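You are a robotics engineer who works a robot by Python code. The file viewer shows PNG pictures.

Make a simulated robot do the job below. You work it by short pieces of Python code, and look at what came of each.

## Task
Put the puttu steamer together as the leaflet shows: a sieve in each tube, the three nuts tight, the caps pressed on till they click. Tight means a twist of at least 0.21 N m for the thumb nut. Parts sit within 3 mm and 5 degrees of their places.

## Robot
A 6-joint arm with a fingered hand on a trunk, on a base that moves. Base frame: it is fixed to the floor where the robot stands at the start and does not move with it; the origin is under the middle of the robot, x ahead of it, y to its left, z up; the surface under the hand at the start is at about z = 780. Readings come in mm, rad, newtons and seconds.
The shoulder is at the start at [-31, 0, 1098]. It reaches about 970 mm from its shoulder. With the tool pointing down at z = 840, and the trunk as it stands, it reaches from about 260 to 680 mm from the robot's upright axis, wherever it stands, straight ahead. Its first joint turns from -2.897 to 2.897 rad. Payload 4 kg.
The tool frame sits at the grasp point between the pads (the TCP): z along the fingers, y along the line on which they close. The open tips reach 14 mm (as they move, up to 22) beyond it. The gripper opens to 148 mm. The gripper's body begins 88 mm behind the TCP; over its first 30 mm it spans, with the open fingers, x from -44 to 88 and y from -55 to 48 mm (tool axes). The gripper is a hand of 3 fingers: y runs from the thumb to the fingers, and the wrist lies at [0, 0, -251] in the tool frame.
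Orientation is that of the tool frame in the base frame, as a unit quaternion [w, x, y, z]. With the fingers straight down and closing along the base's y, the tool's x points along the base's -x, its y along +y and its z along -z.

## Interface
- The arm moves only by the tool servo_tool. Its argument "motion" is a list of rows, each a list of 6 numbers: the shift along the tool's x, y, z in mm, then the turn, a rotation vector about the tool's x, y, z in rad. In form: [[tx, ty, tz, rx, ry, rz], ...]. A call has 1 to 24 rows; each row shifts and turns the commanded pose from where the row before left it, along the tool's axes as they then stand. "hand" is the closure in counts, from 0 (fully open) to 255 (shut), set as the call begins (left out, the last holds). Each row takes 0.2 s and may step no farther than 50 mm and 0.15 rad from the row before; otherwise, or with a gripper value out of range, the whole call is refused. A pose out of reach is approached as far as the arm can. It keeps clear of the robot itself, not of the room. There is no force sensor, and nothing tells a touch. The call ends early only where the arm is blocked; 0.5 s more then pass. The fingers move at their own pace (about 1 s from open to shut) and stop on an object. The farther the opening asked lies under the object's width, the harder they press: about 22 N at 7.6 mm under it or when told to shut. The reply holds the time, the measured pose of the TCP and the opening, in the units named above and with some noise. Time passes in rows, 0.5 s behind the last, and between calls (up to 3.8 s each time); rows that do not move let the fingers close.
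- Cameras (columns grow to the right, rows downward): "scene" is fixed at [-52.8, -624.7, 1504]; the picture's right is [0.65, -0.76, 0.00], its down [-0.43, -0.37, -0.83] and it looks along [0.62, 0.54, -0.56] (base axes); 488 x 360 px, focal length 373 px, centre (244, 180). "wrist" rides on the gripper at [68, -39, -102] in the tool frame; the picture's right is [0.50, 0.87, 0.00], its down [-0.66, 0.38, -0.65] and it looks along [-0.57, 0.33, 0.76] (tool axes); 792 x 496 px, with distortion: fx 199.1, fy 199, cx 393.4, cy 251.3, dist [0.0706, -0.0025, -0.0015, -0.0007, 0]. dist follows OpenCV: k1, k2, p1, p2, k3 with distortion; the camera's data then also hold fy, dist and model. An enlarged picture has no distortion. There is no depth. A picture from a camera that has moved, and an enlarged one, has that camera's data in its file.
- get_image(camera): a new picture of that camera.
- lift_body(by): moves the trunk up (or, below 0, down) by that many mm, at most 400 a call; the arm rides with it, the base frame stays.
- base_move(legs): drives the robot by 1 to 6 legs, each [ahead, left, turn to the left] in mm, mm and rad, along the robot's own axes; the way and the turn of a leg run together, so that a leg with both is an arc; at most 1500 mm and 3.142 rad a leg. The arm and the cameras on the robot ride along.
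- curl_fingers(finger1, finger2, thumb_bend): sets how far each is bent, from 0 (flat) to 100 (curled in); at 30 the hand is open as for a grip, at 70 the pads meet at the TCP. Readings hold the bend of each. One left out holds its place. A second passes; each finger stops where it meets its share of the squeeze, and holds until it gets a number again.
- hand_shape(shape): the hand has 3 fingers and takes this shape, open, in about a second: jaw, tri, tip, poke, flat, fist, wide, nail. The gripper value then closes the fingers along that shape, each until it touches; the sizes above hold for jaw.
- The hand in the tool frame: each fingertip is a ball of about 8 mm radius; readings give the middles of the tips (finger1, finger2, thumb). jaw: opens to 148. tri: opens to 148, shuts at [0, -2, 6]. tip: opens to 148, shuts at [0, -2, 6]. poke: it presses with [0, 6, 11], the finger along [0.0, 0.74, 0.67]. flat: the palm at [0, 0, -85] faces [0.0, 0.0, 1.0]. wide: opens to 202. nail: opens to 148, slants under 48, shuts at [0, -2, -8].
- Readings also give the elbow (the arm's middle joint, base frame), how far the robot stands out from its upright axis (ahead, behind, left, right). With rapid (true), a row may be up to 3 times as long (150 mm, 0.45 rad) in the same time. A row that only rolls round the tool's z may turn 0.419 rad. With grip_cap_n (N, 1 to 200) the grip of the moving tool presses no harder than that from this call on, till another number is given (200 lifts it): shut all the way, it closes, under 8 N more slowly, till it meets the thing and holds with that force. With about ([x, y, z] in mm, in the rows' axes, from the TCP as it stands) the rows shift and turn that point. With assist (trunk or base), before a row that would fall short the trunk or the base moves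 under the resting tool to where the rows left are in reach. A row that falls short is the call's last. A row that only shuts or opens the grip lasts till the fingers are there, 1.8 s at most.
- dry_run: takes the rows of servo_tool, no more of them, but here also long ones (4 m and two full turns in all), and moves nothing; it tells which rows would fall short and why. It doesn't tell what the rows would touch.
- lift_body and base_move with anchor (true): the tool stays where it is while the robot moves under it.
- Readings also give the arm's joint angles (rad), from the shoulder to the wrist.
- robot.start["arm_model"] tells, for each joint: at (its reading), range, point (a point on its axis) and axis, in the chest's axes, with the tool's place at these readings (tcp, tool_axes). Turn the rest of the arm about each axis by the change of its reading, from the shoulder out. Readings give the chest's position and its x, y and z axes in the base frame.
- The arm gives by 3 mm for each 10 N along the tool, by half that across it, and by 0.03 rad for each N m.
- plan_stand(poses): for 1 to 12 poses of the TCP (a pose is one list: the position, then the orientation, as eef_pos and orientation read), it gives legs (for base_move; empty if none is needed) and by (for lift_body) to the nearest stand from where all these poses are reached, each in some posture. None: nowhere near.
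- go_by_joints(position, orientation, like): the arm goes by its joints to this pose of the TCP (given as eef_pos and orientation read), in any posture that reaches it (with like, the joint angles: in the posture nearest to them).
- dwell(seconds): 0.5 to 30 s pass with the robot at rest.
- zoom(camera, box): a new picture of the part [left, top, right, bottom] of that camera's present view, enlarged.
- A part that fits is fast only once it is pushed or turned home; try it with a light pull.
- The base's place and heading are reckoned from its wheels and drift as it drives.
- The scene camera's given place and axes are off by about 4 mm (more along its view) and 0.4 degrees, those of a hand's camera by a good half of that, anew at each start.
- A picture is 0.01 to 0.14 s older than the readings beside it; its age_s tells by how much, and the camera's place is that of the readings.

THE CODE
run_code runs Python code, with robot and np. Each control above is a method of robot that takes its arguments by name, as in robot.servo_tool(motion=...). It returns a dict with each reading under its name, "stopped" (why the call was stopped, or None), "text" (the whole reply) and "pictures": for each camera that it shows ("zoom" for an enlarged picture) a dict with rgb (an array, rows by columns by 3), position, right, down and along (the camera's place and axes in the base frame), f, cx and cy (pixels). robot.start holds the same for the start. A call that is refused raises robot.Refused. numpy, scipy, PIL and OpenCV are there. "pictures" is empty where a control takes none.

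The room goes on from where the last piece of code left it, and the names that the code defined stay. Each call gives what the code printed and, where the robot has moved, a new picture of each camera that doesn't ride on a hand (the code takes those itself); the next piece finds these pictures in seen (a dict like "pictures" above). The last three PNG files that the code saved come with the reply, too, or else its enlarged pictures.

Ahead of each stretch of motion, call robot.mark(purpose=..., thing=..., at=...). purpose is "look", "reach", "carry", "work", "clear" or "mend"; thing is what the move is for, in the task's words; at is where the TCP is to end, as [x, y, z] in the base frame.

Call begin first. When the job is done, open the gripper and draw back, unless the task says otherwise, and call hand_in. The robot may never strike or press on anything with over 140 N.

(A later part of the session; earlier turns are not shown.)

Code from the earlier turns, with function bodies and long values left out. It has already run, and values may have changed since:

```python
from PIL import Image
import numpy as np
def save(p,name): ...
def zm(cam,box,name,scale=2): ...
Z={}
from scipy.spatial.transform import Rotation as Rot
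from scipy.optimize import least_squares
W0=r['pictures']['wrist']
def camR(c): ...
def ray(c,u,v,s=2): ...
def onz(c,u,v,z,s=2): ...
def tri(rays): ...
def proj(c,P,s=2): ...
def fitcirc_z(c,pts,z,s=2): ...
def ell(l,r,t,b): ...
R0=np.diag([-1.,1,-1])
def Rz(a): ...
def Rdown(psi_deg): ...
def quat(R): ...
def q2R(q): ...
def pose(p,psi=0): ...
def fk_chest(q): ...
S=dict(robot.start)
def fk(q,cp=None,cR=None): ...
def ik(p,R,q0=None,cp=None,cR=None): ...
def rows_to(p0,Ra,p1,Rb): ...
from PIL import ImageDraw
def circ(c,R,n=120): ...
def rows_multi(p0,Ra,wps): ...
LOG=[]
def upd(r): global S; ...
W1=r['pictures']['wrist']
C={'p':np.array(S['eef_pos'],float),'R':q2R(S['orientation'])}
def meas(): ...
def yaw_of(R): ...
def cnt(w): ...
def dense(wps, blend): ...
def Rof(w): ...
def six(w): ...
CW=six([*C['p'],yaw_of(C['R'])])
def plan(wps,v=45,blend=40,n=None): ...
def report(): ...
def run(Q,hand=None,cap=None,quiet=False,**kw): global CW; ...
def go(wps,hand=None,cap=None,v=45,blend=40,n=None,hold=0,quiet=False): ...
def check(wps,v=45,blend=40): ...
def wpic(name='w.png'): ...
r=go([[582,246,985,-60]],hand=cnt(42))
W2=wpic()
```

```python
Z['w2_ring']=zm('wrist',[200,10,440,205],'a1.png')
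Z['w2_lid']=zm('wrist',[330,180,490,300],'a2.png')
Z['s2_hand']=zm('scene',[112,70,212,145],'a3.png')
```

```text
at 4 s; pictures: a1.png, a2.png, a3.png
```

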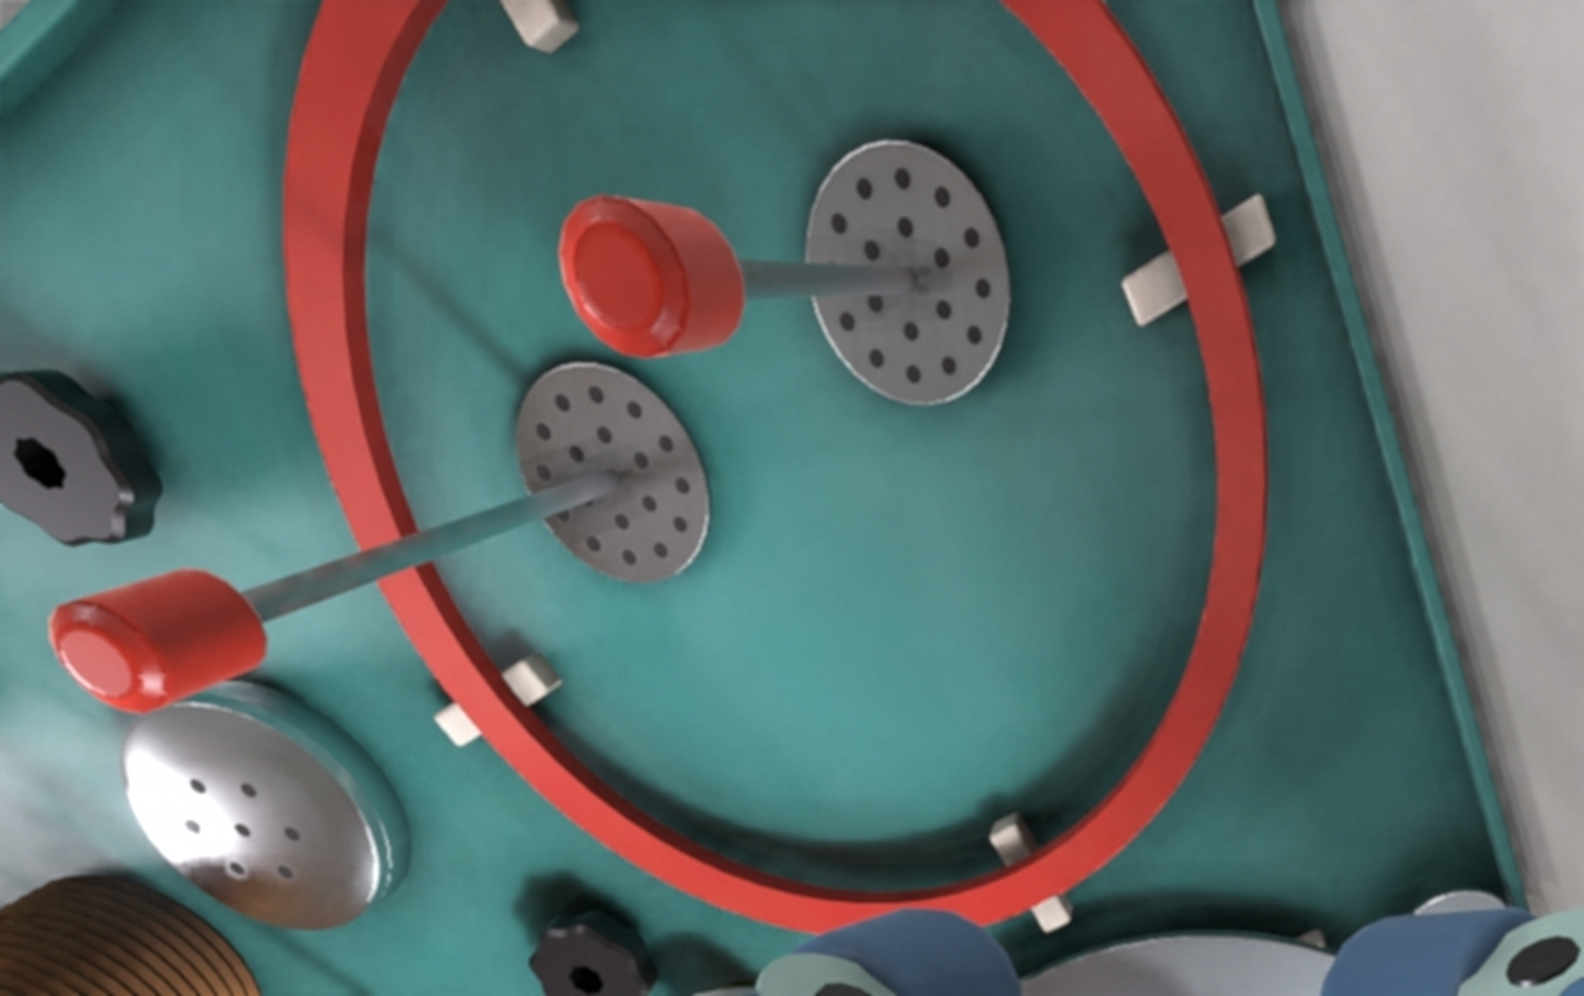

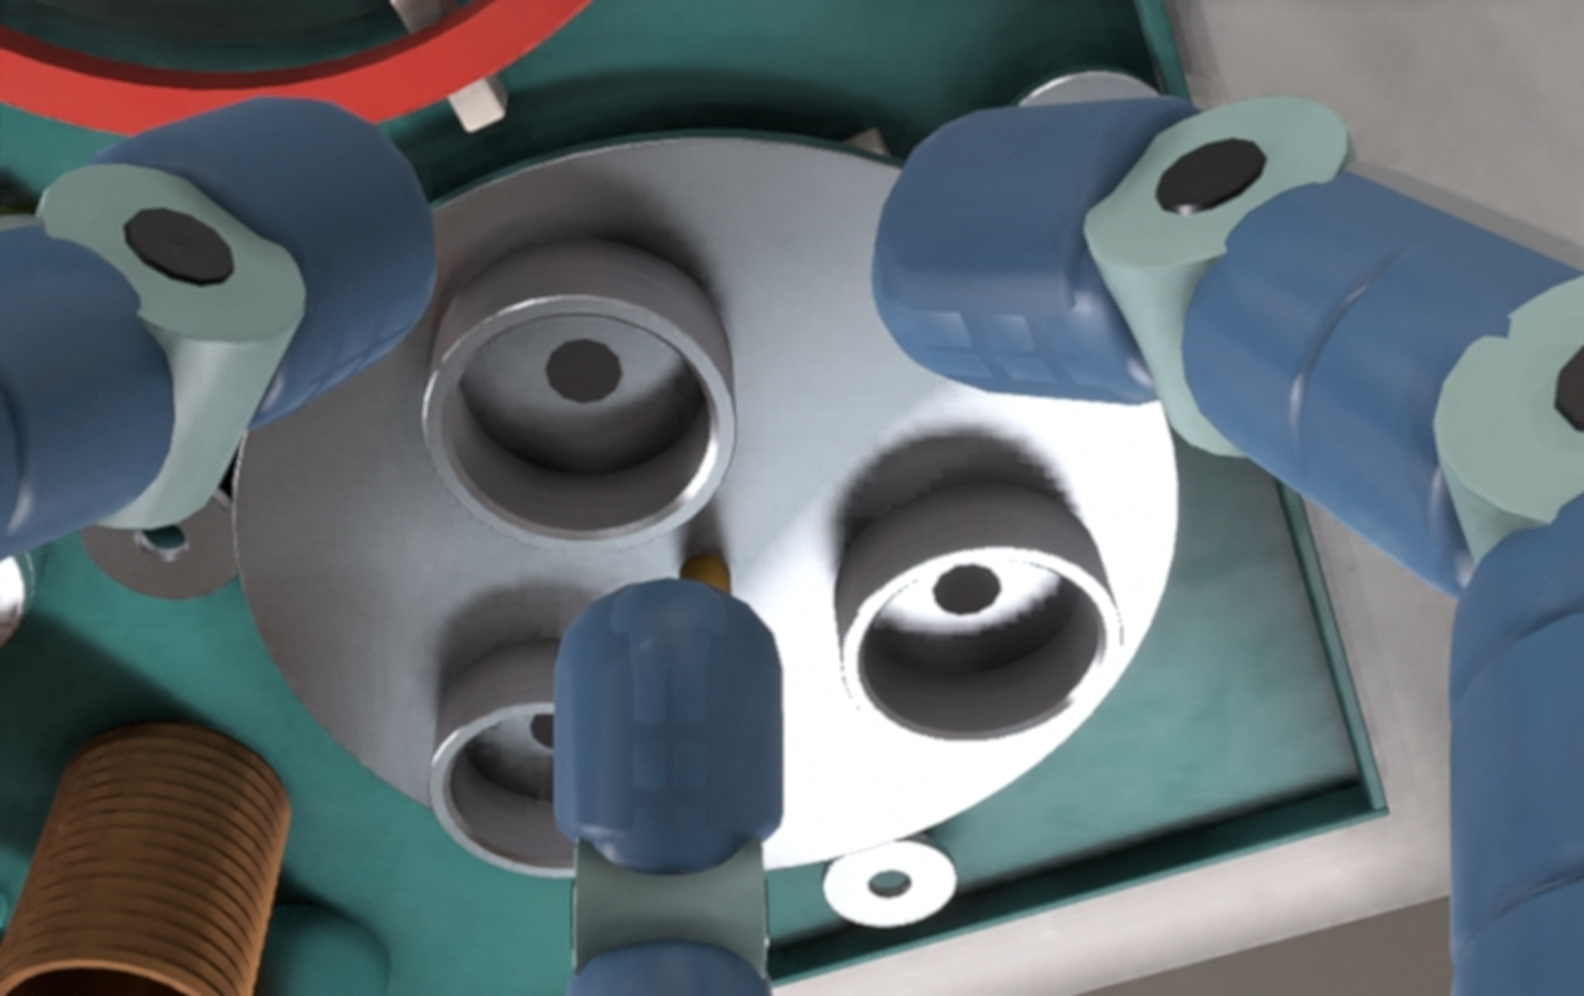

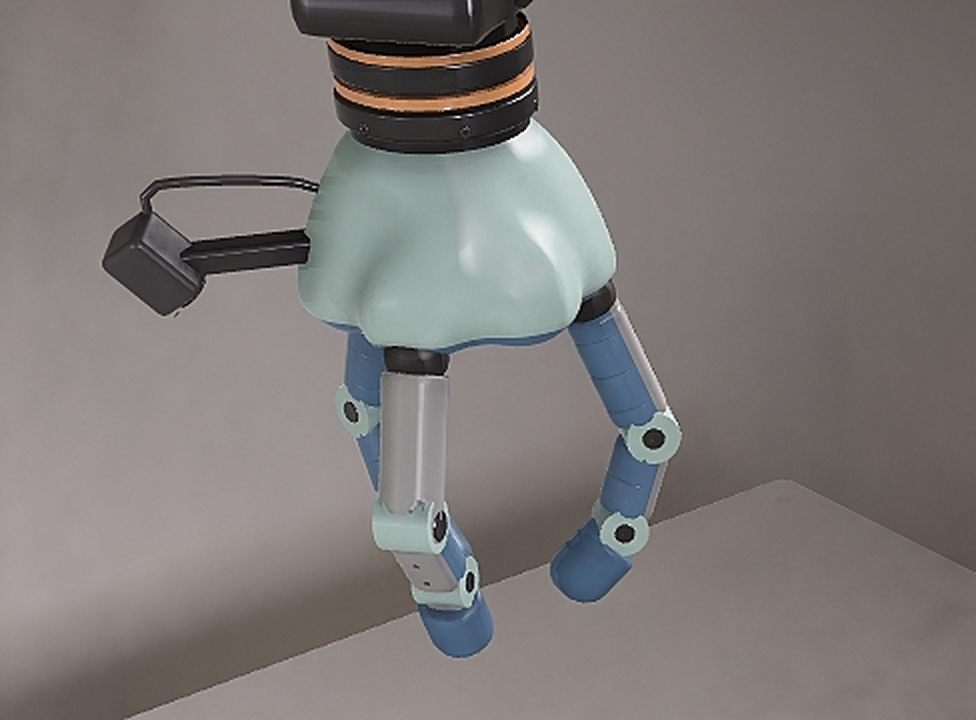

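```python
Z['W2']=W2
OBS={'svA_base':[('ring',358,454),('w_ring',977,557),('w1_ring',1025,549),('w2_ring',908,279)],
'svA_top':[('ring',292,53),('w_ring',911,866),('w1_ring',1036,741),('w2_ring',619,279)],
'svB_base':[('ring',487,554),('w_ring',728,403),('w1_ring',772,356),('w2_ring',613,479)],
'svB_top':[('ring',431,146),('w_ring',571,689),('w1_ring',674,470),('w2_ring',94,662)],
'ear1':[('lid',106,309),('w_lid',1143,599),('w1_lid',1109,567)],
'ear2':[('lid',784,223),('w_lid',635,792),('w1_lid',580,789),('w2_lid',889,883)],
'ear3':[('lid',571,598),('w_lid',467,279),('w1_lid',435,184),('w2_lid',162,543)],
'pipe':[('lid',484,250),('w_lid',718,662),('w1_lid',684,610)],
'corner':[('lid',595,58),('w_lid',937,959),('w1_lid',872,978),('w2_lid',1388,812)],
'nut1':[('nuts',203,350),('w_nut',1128,611),('w1_nut',1188,101),('w2_ring',39,463)],
'nut2':[('nuts',515,606),('w_nut',597,259),('W2',205,292)],
'nut3':[('nuts',618,75),('w_ring',297,508),('w1_ring',307,472),('w2_ring',586,981)],
'cap1':[('nuts',514,269),('w_nut',931,789),('w1_nut',946,357),('w2_ring',242,830)],
'h1':[('w_lid',828,453),('w1_lid',797,392),('w2_lid',584,371)],
'h2':[('w1_lid',830,684),('w2_lid',967,589)],
'svC_top':[('lid',509,367),('mid',353,44),('w1_nut',400,745)],
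'cap3':[('mid',853,475),('w1_nut',429,834)]}
def is_scene(c): return abs(c['position'][2]-1504)<1 and abs(c['position'][0]+52.8)<1
def pid(c): return tuple(np.round(c['position'],1))
CAL={'w':np.zeros(6),'s':np.zeros(6),'b':np.zeros(3),'n':{}}
def corr(c,cal=None):
    cal=CAL if cal is None else cal
    R=c.get('_R')
    if R is None: R=c['_R']=camR(c)
    p=np.array(c['position'],float)
    d=cal['s'] if is_scene(c) else cal['w']+cal['n'].get(pid(c),0)
    p=p+R@d[:3];R=R@Rot.from_rotvec(d[3:]*1e-3).as_matrix()
    if pid(c)==pid(W0):
        Q=Rz(cal['b'][2]*1e-3);p=Q@p+[cal['b'][0],cal['b'][1],0];R=Q@R
    o={k:v for k,v in c.items() if k!='_R'};o.update(position=p,right=R[:,0],down=R[:,1],along=R[:,2]);return o
EXTRA=[]
def BA(verbose=True):
    names=list(OBS);views=sorted({v for n in names for v,_,_ in OBS[n]})
    pids=sorted({pid(Z[v]) for v in views if not is_scene(Z[v])})
    X0=[tri([ray(corr(Z[v]),u,w) for v,u,w in OBS[n]])[0] for n in names]
    x0=np.r_[CAL['w'],CAL['s'],CAL['b'],np.zeros(6*len(pids)),np.ravel(X0)]
    def unpack(x):
        cal={'w':x[:6],'s':x[6:12],'b':x[12:15],'n':{p:x[15+6*i:21+6*i] for i,p in enumerate(pids)}}
        return cal,dict(zip(names,x[15+6*len(pids):].reshape(-1,3)))
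    byv={v:[(n,u,w) for n in names for vv,u,w in OBS[n] if vv==v] for v in views}
    def f(x,parts=False):
        cal,X=unpack(x);res=[];lab=[]
        for v in views:
            c=corr(Z[v],cal);o=byv[v]
            e=proj(c,np.array([X[n] for n,_,_ in o]))-np.array([[u,w] for _,u,w in o])
            res.append(e.ravel()/1.5);lab+=[(v,n,ee) for (n,_,_),ee in zip(o,e)]
        if parts: return lab
        res+=[x[:6]/[2.5,2.5,2.5,4,4,4],x[6:12]/[5,5,7,7,7,7],x[12:15]/[2,2,3]]+[cal['n'][p]/[.25,.25,.25,.6,.6,.6] for p in pids]
        for g in EXTRA: res.append(np.ravel(g(cal,X)))
        return np.concatenate(res)
    s=least_squares(f,x0,loss='soft_l1',f_scale=2)
    cal,X=unpack(s.x);CAL.update(cal)
    sd=np.sqrt(np.diag(np.linalg.inv(s.jac.T@s.jac)))
    if verbose:
        print('w',cal['w'],sd[:6],'\ns',cal['s'],sd[6:12],'\nb',cal['b'])
        for n,sx in zip(names,sd[15+6*len(pids):].reshape(-1,3)): print(n,X[n],sx)
        print('big',[(v,n,np.round(e,1).tolist()) for v,n,e in f(s.x,True) if np.linalg.norm(e)>3])
    return X
X=BA()
```

```text
w [-0.7  2.   0.8 -3.6 -0.1  1. ] [0.8 1.7 1.9 1.5 2.2 2.6] 
s [ 3.1  3.8 -1.5  8.4  6.9 -8.6] [3.3 3.1 3.3 2.4 2.9 2.9] 
b [1.  0.2 0.6]
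svA_base [492.1 240.5 787.9] [0.7 0.7 2.9]
svA_top [491.8 240.5 945.5] [0.6 0.7 2.7]
svB_base [485.9 162.5 788.4] [0.6 0.6 2.8]
svB_top [485.1 162.2 946. ] [0.6 0.6 2.6]
ear1 [683.3 285.2 798.6] [1.1 1.  3.1]
ear2 [855.5 165.  800.3] [1.4 1.2 3. ]
ear3 [665.9  74.8 799.6] [0.8 0.8 2.8]
pipe [734.6 175.  839.5] [1.  0.9 2.9]
corner [900.3 288.7 795.6] [1.9 1.4 3.3]
nut1 [425.1  65.8 801.9] [0.7 0.7 2.7]
nut2 [415.1 -54.1 802.1] [0.9 0.9 2.7]
nut3 [565.8  70.1 802.7] [0.6 0.7 2.8]
cap1 [492.8  30.1 804.9] [0.7 0.7 2.7]
h1 [674.6 179.9 800.4] [1.  0.8 3.1]
h2 [768.2 224.7 801.2] [2.  1.  3.6]
svC_top [572.6   2.9 946.4] [0.7 0.7 2.6]
cap3 [668.  -75.3 804.2] [1.2 1.  2.8]
big [('lid', 'ear3', [2.7, -2.4]), ('mid', 'cap3', [-2.9, 2.9]), ('w1_nut', 'cap3', [-2.6, 4.7]), ('w1_ring', 'svA_base', [0.5, 3.1]), ('w1_ring', 'svA_top', [1.4, -3.4])]
at 4 s; pictures: none, as the robot has not moved
```

```python
def tips_world(s=None):
    s=S if s is None else s
    return np.array(s['eef_pos'])+np.array(s['fingertips'])@q2R(s['orientation']).T
def ball(c,P,r=8):
    d=P-c['position'];d=d/np.linalg.norm(d);a=np.cross(d,[0,0,1.]);a/=np.linalg.norm(a);b=np.cross(d,a)
    t=np.linspace(0,2*np.pi,60)[:,None];return P+r*(np.cos(t)*a+np.sin(t)*b)
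def over(c,curves,name,pts=(),s=2,crop=None):
    cc=corr(c);im=Image.fromarray(np.asarray(c['rgb']).astype(np.uint8));im=im.resize((im.width*s,im.height*s),Image.LANCZOS);d=ImageDraw.Draw(im)
    cols=['lime','yellow','cyan','magenta','orange','white']
    for i,cv in enumerate(curves):
        q=proj(cc,cv,s)-.5
        for p in q: d.ellipse([p[0]-.8,p[1]-.8,p[0]+.8,p[1]+.8],fill=cols[i%6])
    for P in pts:
        u,v=proj(cc,P,s)[0]-.5;d.line([u-6,v,u+6,v],fill='lime');d.line([u,v-6,u,v+6],fill='lime')
    if crop: im=im.crop(crop)
    im.save(name)
def fitcirc(obs,x0,fix=None):
    # obs: list of (cam,[(u,v)..]); x0=(x,y,z,R)
    rays=[ray(corr(c),u,v) for c,pts in obs for u,v in pts]
    def f(x):
        e=[np.linalg.norm((o+d*(x[2]-o[2])/d[2])[:2]-x[:2])-x[3] for o,d in rays]
        if fix: e+=[(x[k]-val)*100 for k,val in fix.items()]
        return np.array(e)
    s=least_squares(f,x0);return s.x,np.round(s.fun[:len(rays)],1)
ro=fitcirc([(Z['w2_ring'],[(284,230),(318,450),(440,683),(620,852),(790,928),(1100,868),(1225,705),(1266,480),(1220,215),(1105,2)]),(Z['w1_ring'],[(470,450),(500,635),(640,828),(880,916),(1100,825),(1236,510)]),(Z['ring'],[(170,480),(770,420),(520,281),(235,365)])],[510,200,800,98])
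print(ro)
ri=fitcirc([(Z['w2_ring'],[(344,270),(370,470),(600,800),(850,901),(1130,770),(1216,480),(1170,240)]),(Z['w1_ring'],[(840,105),(640,178),(1060,195),(1192,500)]),(Z['ring'],[(203,485),(430,607)])],[510,200,800,88])
print(ri)
T=tips_world()
over(Z['w2_lid'],[ball(corr(Z['w2_lid']),t) for t in T],'a1.png',T)
over(Z['s2_hand'],[ball(corr(Z['s2_hand']),t) for t in T],'a2.png',T)
over(Z['w2_ring'],[circ(ro[0][:3],ro[0][3],300),circ(ro[0][:3],ri[0][3],300),circ(ro[0][:3]-[0,0,7],ri[0][3],300)],'a3.png')
```

```text
(array([511.8, 200. , 802.6,  99.5]), array([-0.3,  0.4, -0.1, -0.8, -0.1,  0.4,  0.5, -0.3,  0.1,  0.3, -0.1,  0.9,  0.1, -0.1, -1.1,  0.2, -0.6, -0.1, -0.6,  1.3]))
(array([511.4, 199.5, 802.4,  89.1]), array([-0.5,  0.9,  0.3, -0. , -0.6,  0.1,  1.1, -0.1, -0.6,  0.6, -0.5, -0.7,  0.1]))
at 4 s; pictures: a1.png, a2.png, a3.png
```

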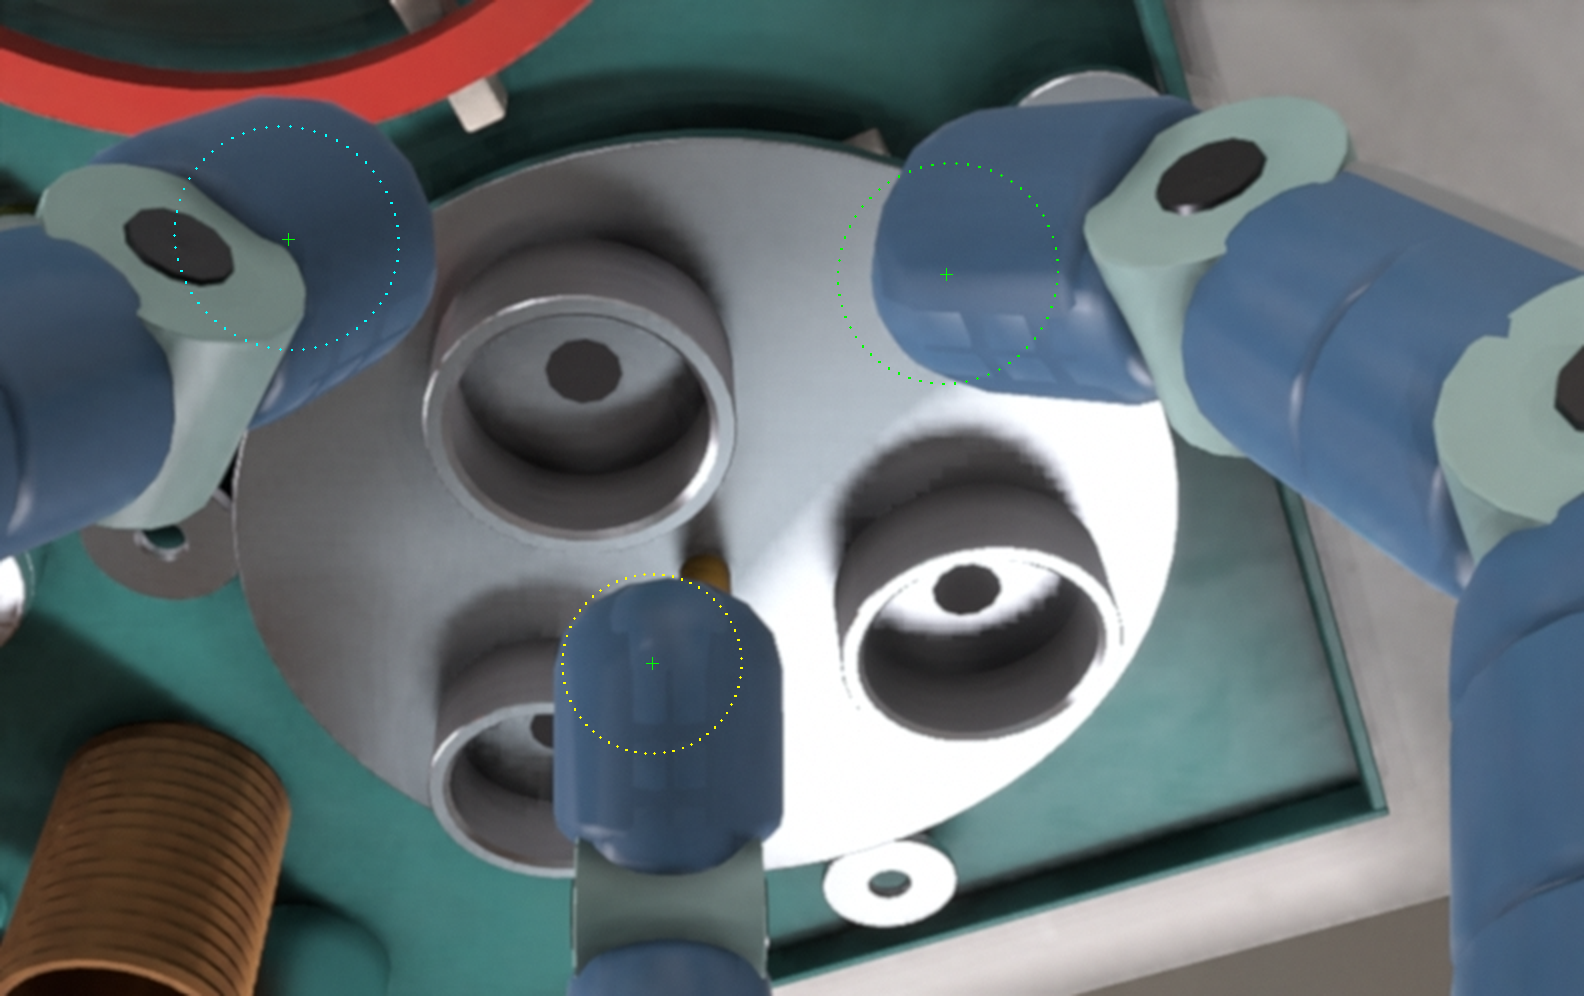

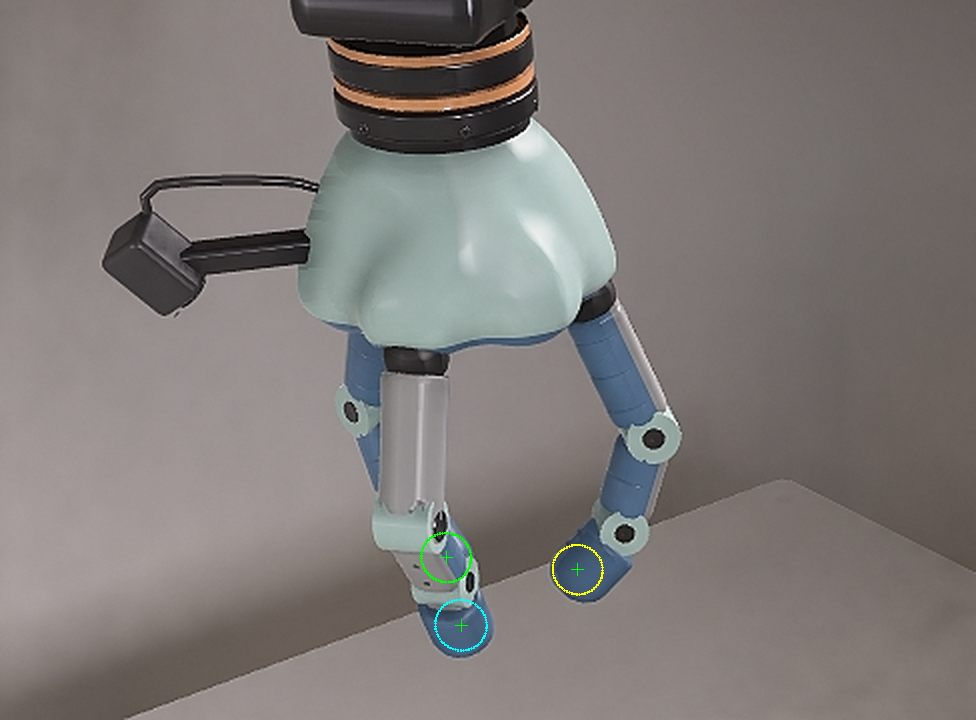

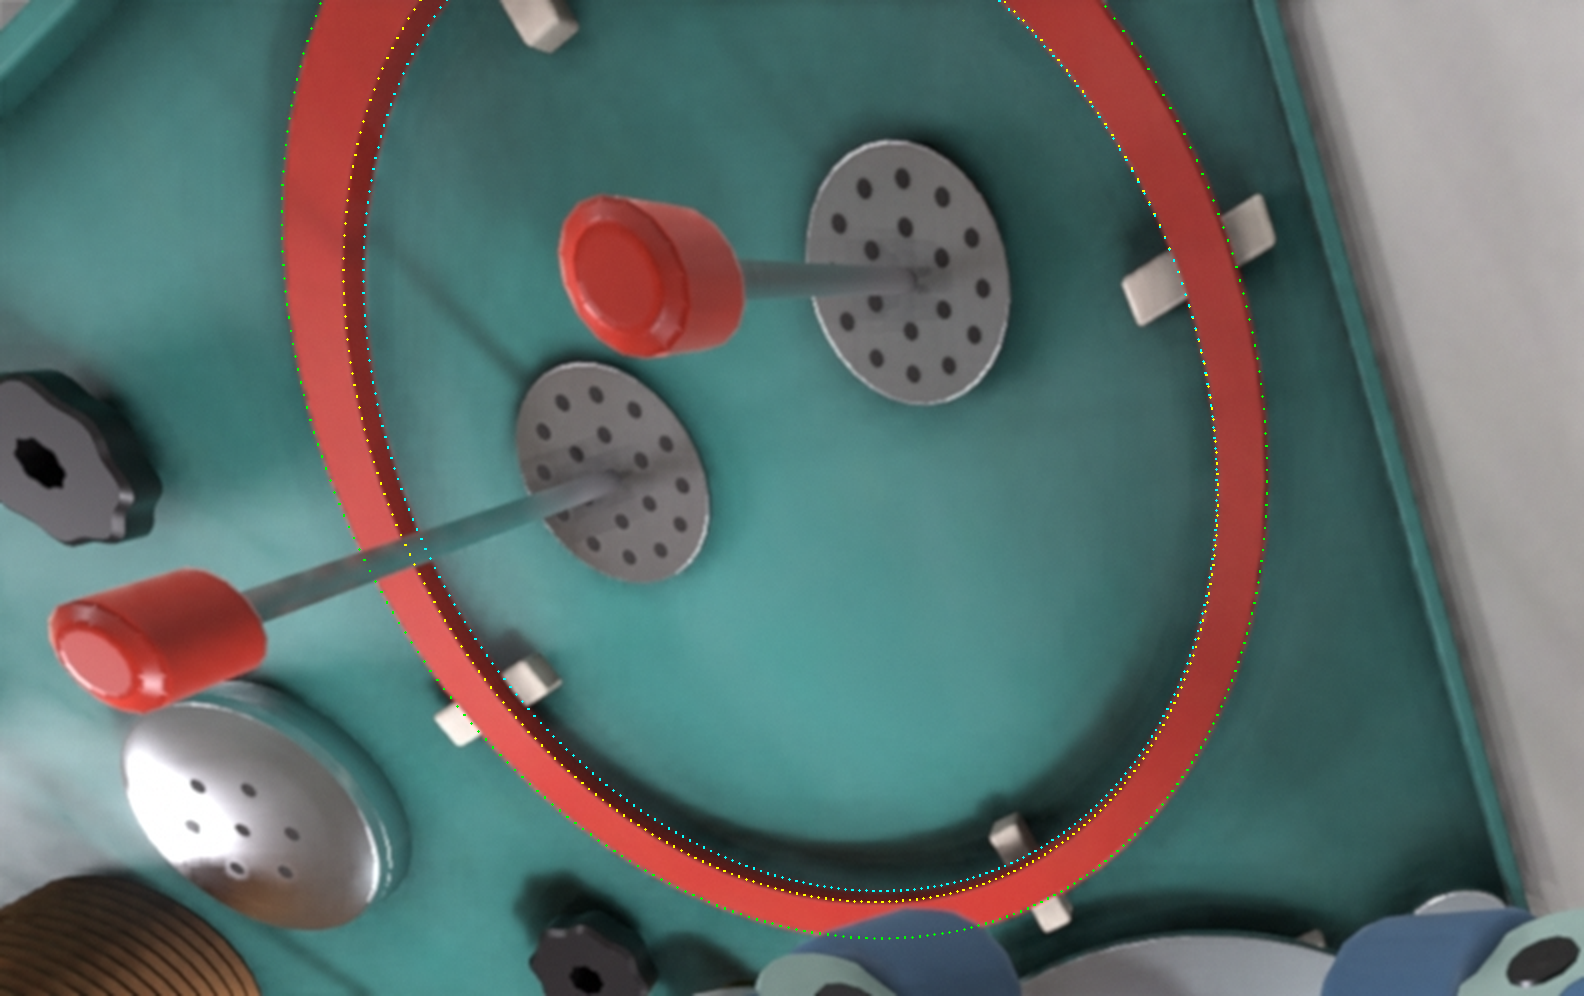

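```python
T1=tips_world(LOG[0]);Z['W1']=W1
over(W1,[ball(corr(W1),t) for t in T1],'a1.png',T1,s=3,crop=(550,350,1900,1150))
T=tips_world()
over(W2,[ball(corr(W2),t) for t in T],'a2.png',T,s=3,crop=(550,450,1900,1250))
print(Z['w2_lid']['f'],Z['w2_lid']['cx'],Z['w2_lid']['cy'])
p,R=meas();print(R.T@(W2['position']-p));np.set_printoptions(precision=4);print(R.T@camR(W2));np.set_printoptions(precision=1)
print(CAL['n'])
```

```text
832.1 328.6 295.0
[  68.6  -36.8 -101.3]
[[ 0.5021 -0.6563 -0.5632]
 [ 0.8648  0.379   0.3294]
 [-0.0027 -0.6524  0.7578]]
{(np.float64(269.7), np.float64(185.0), np.float64(1255.0)): array([-0. , -0.1,  0.2,  0.3,  0.6,  0.4]), (np.float64(410.6), np.float64(185.7), np.float64(1254.5)): array([ 0. ,  0.1, -0.1, -0.3, -0.3, -0.2]), (np.float64(516.4), np.float64(287.8), np.float64(1086.8)): array([-0. ,  0. , -0. , -0.1, -0.3, -0.2])}
at 4 s; pictures: a1.png, a2.png
```

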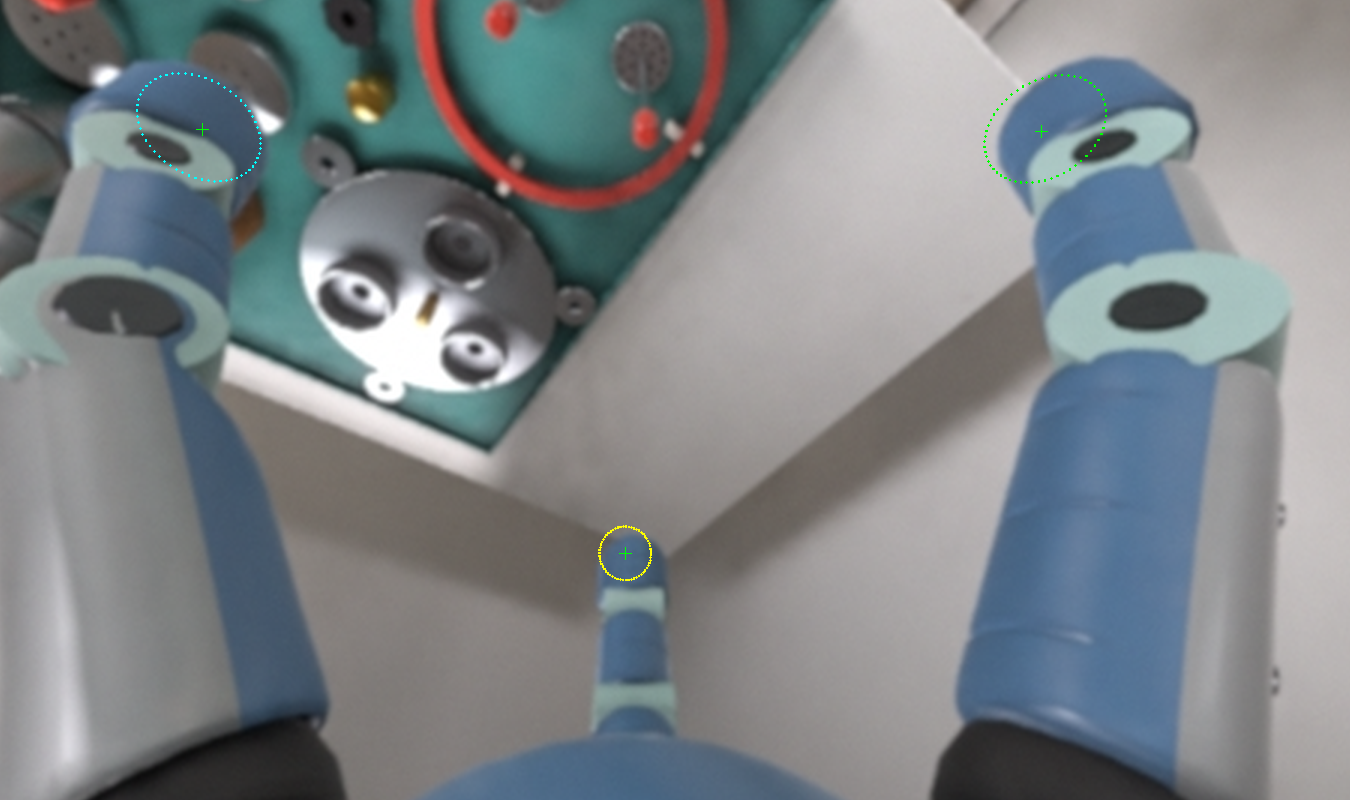

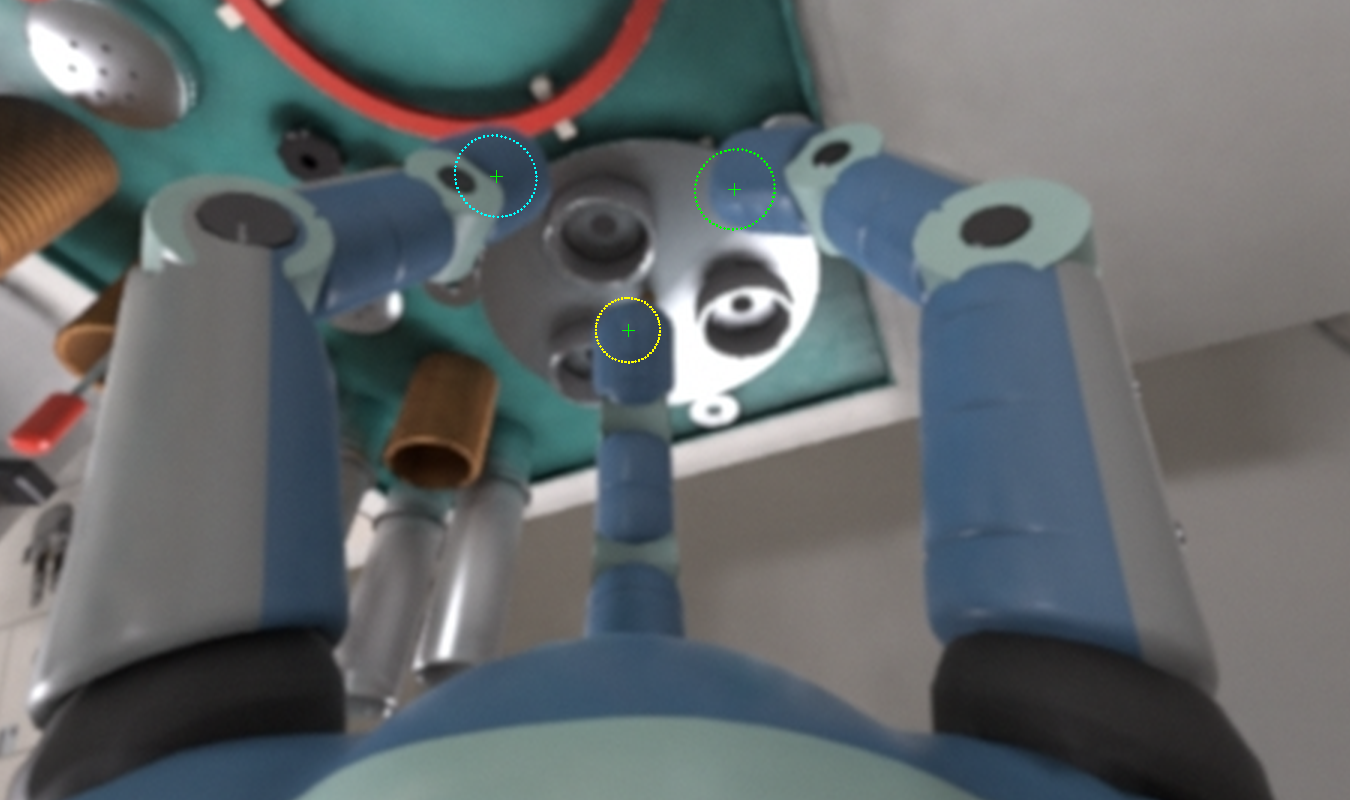

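```python
for i in range(5):
    r=upd(robot.dwell(seconds=0.5)); c=robot.get_image(camera='wrist')['pictures']['wrist']
    p,R=meas()
    print(r['time'],p,np.round(r['orientation'],4).tolist(),r['fingertips'].tolist() if hasattr(r['fingertips'],'tolist') else r['fingertips'],r['grip_width'],c['position'],np.round(c['along'],4).tolist(),np.round(c['right'],4).tolist(),R.T@(c['position']-p))
print(np.round(W2['along'],4).tolist(),np.round(W2['right'],4).tolist())
print(r['text'])
```

```text
4.8 [582.2 246.9 985.6] [-0.001, 0.499, 0.866, 0.002] [[24.7, 13.5, 5.8], [-24.7, 14.0, 5.7], [0.8, -29.1, 6.8]] 41.2 [ 516.   287.6 1087. ] [0.5668, -0.3209, -0.7587] [0.4983, 0.867, 0.0056] [  68.8  -36.6 -101.2]
5.3 [582.2 246.9 985.6] [-0.001, 0.499, 0.866, 0.002] [[24.7, 13.5, 5.8], [-24.7, 14.0, 5.7], [0.8, -29.1, 6.8]] 41.6 [ 516.   287.6 1087. ] [0.5668, -0.3209, -0.7588] [0.4981, 0.8671, 0.0055] [  68.8  -36.6 -101.2]
5.8 [582.2 246.9 985.6] [-0.001, 0.499, 0.866, 0.002] [[24.7, 13.5, 5.8], [-24.7, 14.0, 5.7], [0.8, -29.1, 6.8]] 41.6 [ 516.   287.6 1087. ] [0.5668, -0.3209, -0.7588] [0.4981, 0.8671, 0.0055] [  68.8  -36.6 -101.2]
6.3 [582.2 246.9 985.6] [-0.001, 0.499, 0.866, 0.002] [[24.7, 13.5, 5.8], [-24.7, 14.0, 5.7], [0.8, -29.1, 6.8]] 41.6 [ 516.   287.6 1087. ] [0.5668, -0.3209, -0.7588] [0.4981, 0.8671, 0.0055] [  68.8  -36.6 -101.2]
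6.8 [582.2 246.9 985.6] [-0.001, 0.499, 0.866, 0.002] [[24.7, 13.5, 5.8], [-24.7, 14.0, 5.7], [0.8, -29.1, 6.8]] 41.6 [ 516.   287.6 1087. ] [0.5668, -0.3209, -0.7588] [0.4981, 0.8671, 0.0055] [  68.8  -36.6 -101.2]
[0.5657, -0.322, -0.7591] [0.4994, 0.8664, 0.0047]
time: 6.8
eef_pos: [582.2, 246.9, 985.6]
orientation: [-0.001, 0.499, 0.866, 0.002]
grip_width: 41.6
shape: jaw
bend: [59.0, 59.0, 59.0]
fingertips: [[24.7, 13.5, 5.8], [-24.7, 14.0, 5.7], [0.8, -29.1, 6.8]]
joint angles: [-0.504, 0.405, 0.0, 1.628, -0.086, 0.972, 0.021]
elbow: [316.8, 90.0, 1398.6]
trunk travel left (down, up): [-250.0, 67.0]
robot x, y, heading: [142.8, 0.5, 0.002]
stands out: [505.0, 293.0, 357.0, 260.0]
chest position: [81.0, 2.1, 1102.9]
chest axes: [[0.988, -0.0009, -0.1542], [0.0009, 1.0, 0.0], [0.1542, -0.0001, 0.988]]
at 7 s; pictures: scene
```

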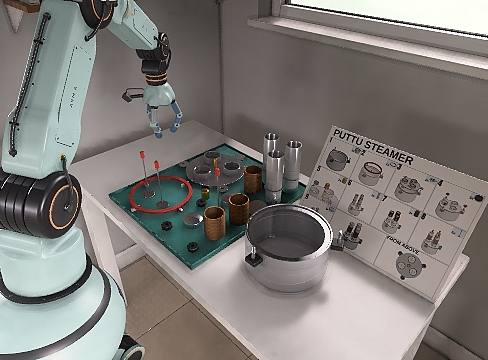

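```python
Z['w3']=zm('wrist',[330,180,490,300],'a1.png')
T=tips_world()
over(Z['w3'],[ball(corr(Z['w3']),t) for t in T],'a1.png',T)
```

```text
at 7 s; pictures: a1.png
```

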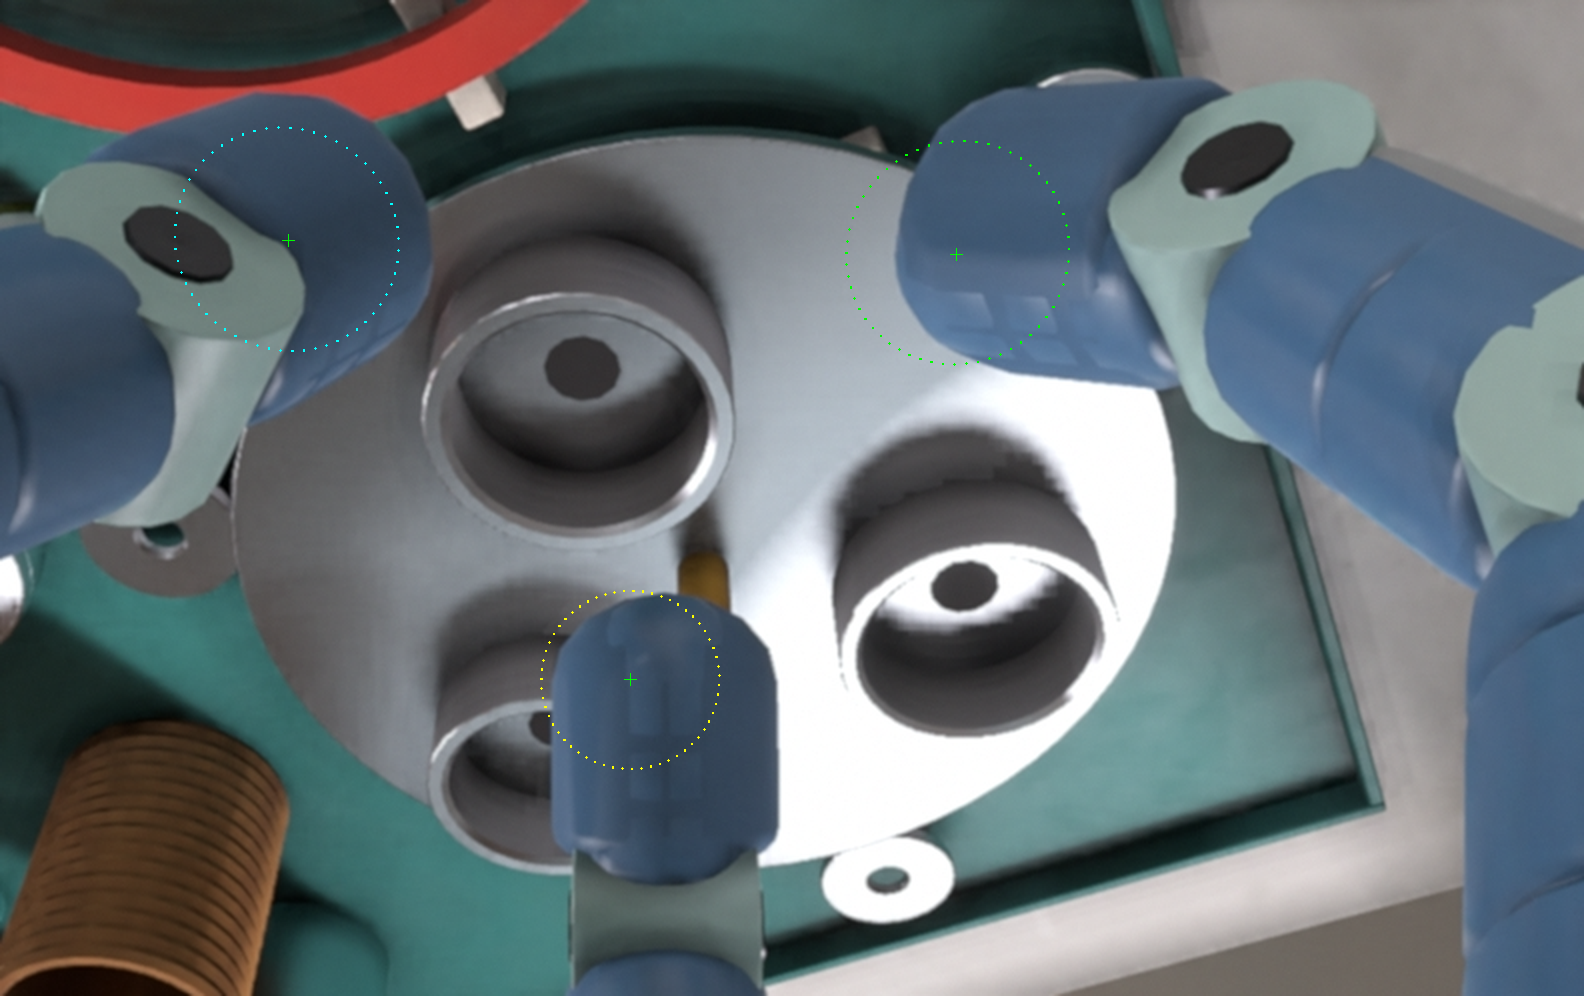

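```python
s_=0.6541;c_=0.7564
RM=np.array([[0.5,0.866025,0],[-0.866025*c_,0.5*c_,-s_],[-0.866025*s_,0.5*s_,c_]]).T
U_,_,V_=np.linalg.svd(RM);RM=U_@V_
MM=np.array([67.8,-39.15,-102.3])
def hand_from(c):
    R=camR(c)@RM.T; return np.array(c['position'])-R@MM,R
HIST=[]
def sync(c=None,pos=True,rot=False):
    global CW
    c=robot.get_image(camera='wrist')['pictures']['wrist'] if c is None else c
    p,R=hand_from(c);e=Rot.from_matrix(R@C['R'].T).as_rotvec()*1e3
    print('cam-based TCP',p,'yaw %.2f'%yaw_of(R),'minus cmd',p-C['p'],'mrad',e,'reading-cam',meas()[0]-p)
    HIST.append((p.copy(),C['p'].copy(),e,meas()[0]))
    if pos: C['p']=p.copy();CW[:3]=p
    if rot:
        CW[3:]+=np.degrees([e[2],e[0],e[1]])*1e-3;C['R']=Rof(CW)
    return c
def tips_cam(c):
    p,R=hand_from(c);return p+np.array(S['fingertips'])@R.T
sync()
go([[596.4,248.8,940,-60],[596.4,248.8,806.5,-60]],v=40)
W=sync(wpic(),pos=False)
Z['w4']=zm('wrist',[300,150,500,290],'a1.png')
Z['s4']=zm('scene',[140,140,221,200],'a2.png')
```

```text
cam-based TCP [583.8 249.3 984.4] yaw -59.88 minus cmd [ 1.8  3.3 -0.6] mrad [6.6 0.5 2.2] reading-cam [-1.6 -2.4  1.2]
t 8.5 pos [593.9 247.8 806.8] yaw -59.90 | err [-2.5, -1.0, 0.3] mrad [2.7, 0.7, 1.7] | w 41.6 tips [[24.7, 13.5, 5.8], [-24.7, 14.0, 5.7], [0.8, -29.1, 6.8]] q [-0.47, 0.72, 0.0, 1.65, -0.11, 0.63, 0.03] stop None
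cam-based TCP [593.4 247.4 806.9] yaw -59.91 minus cmd [-3.  -1.4  0.4] mrad [5.  0.8 1.6] reading-cam [ 0.5  0.4 -0.1]
at 8 s; pictures: scene, w.png, a1.png, a2.png
```

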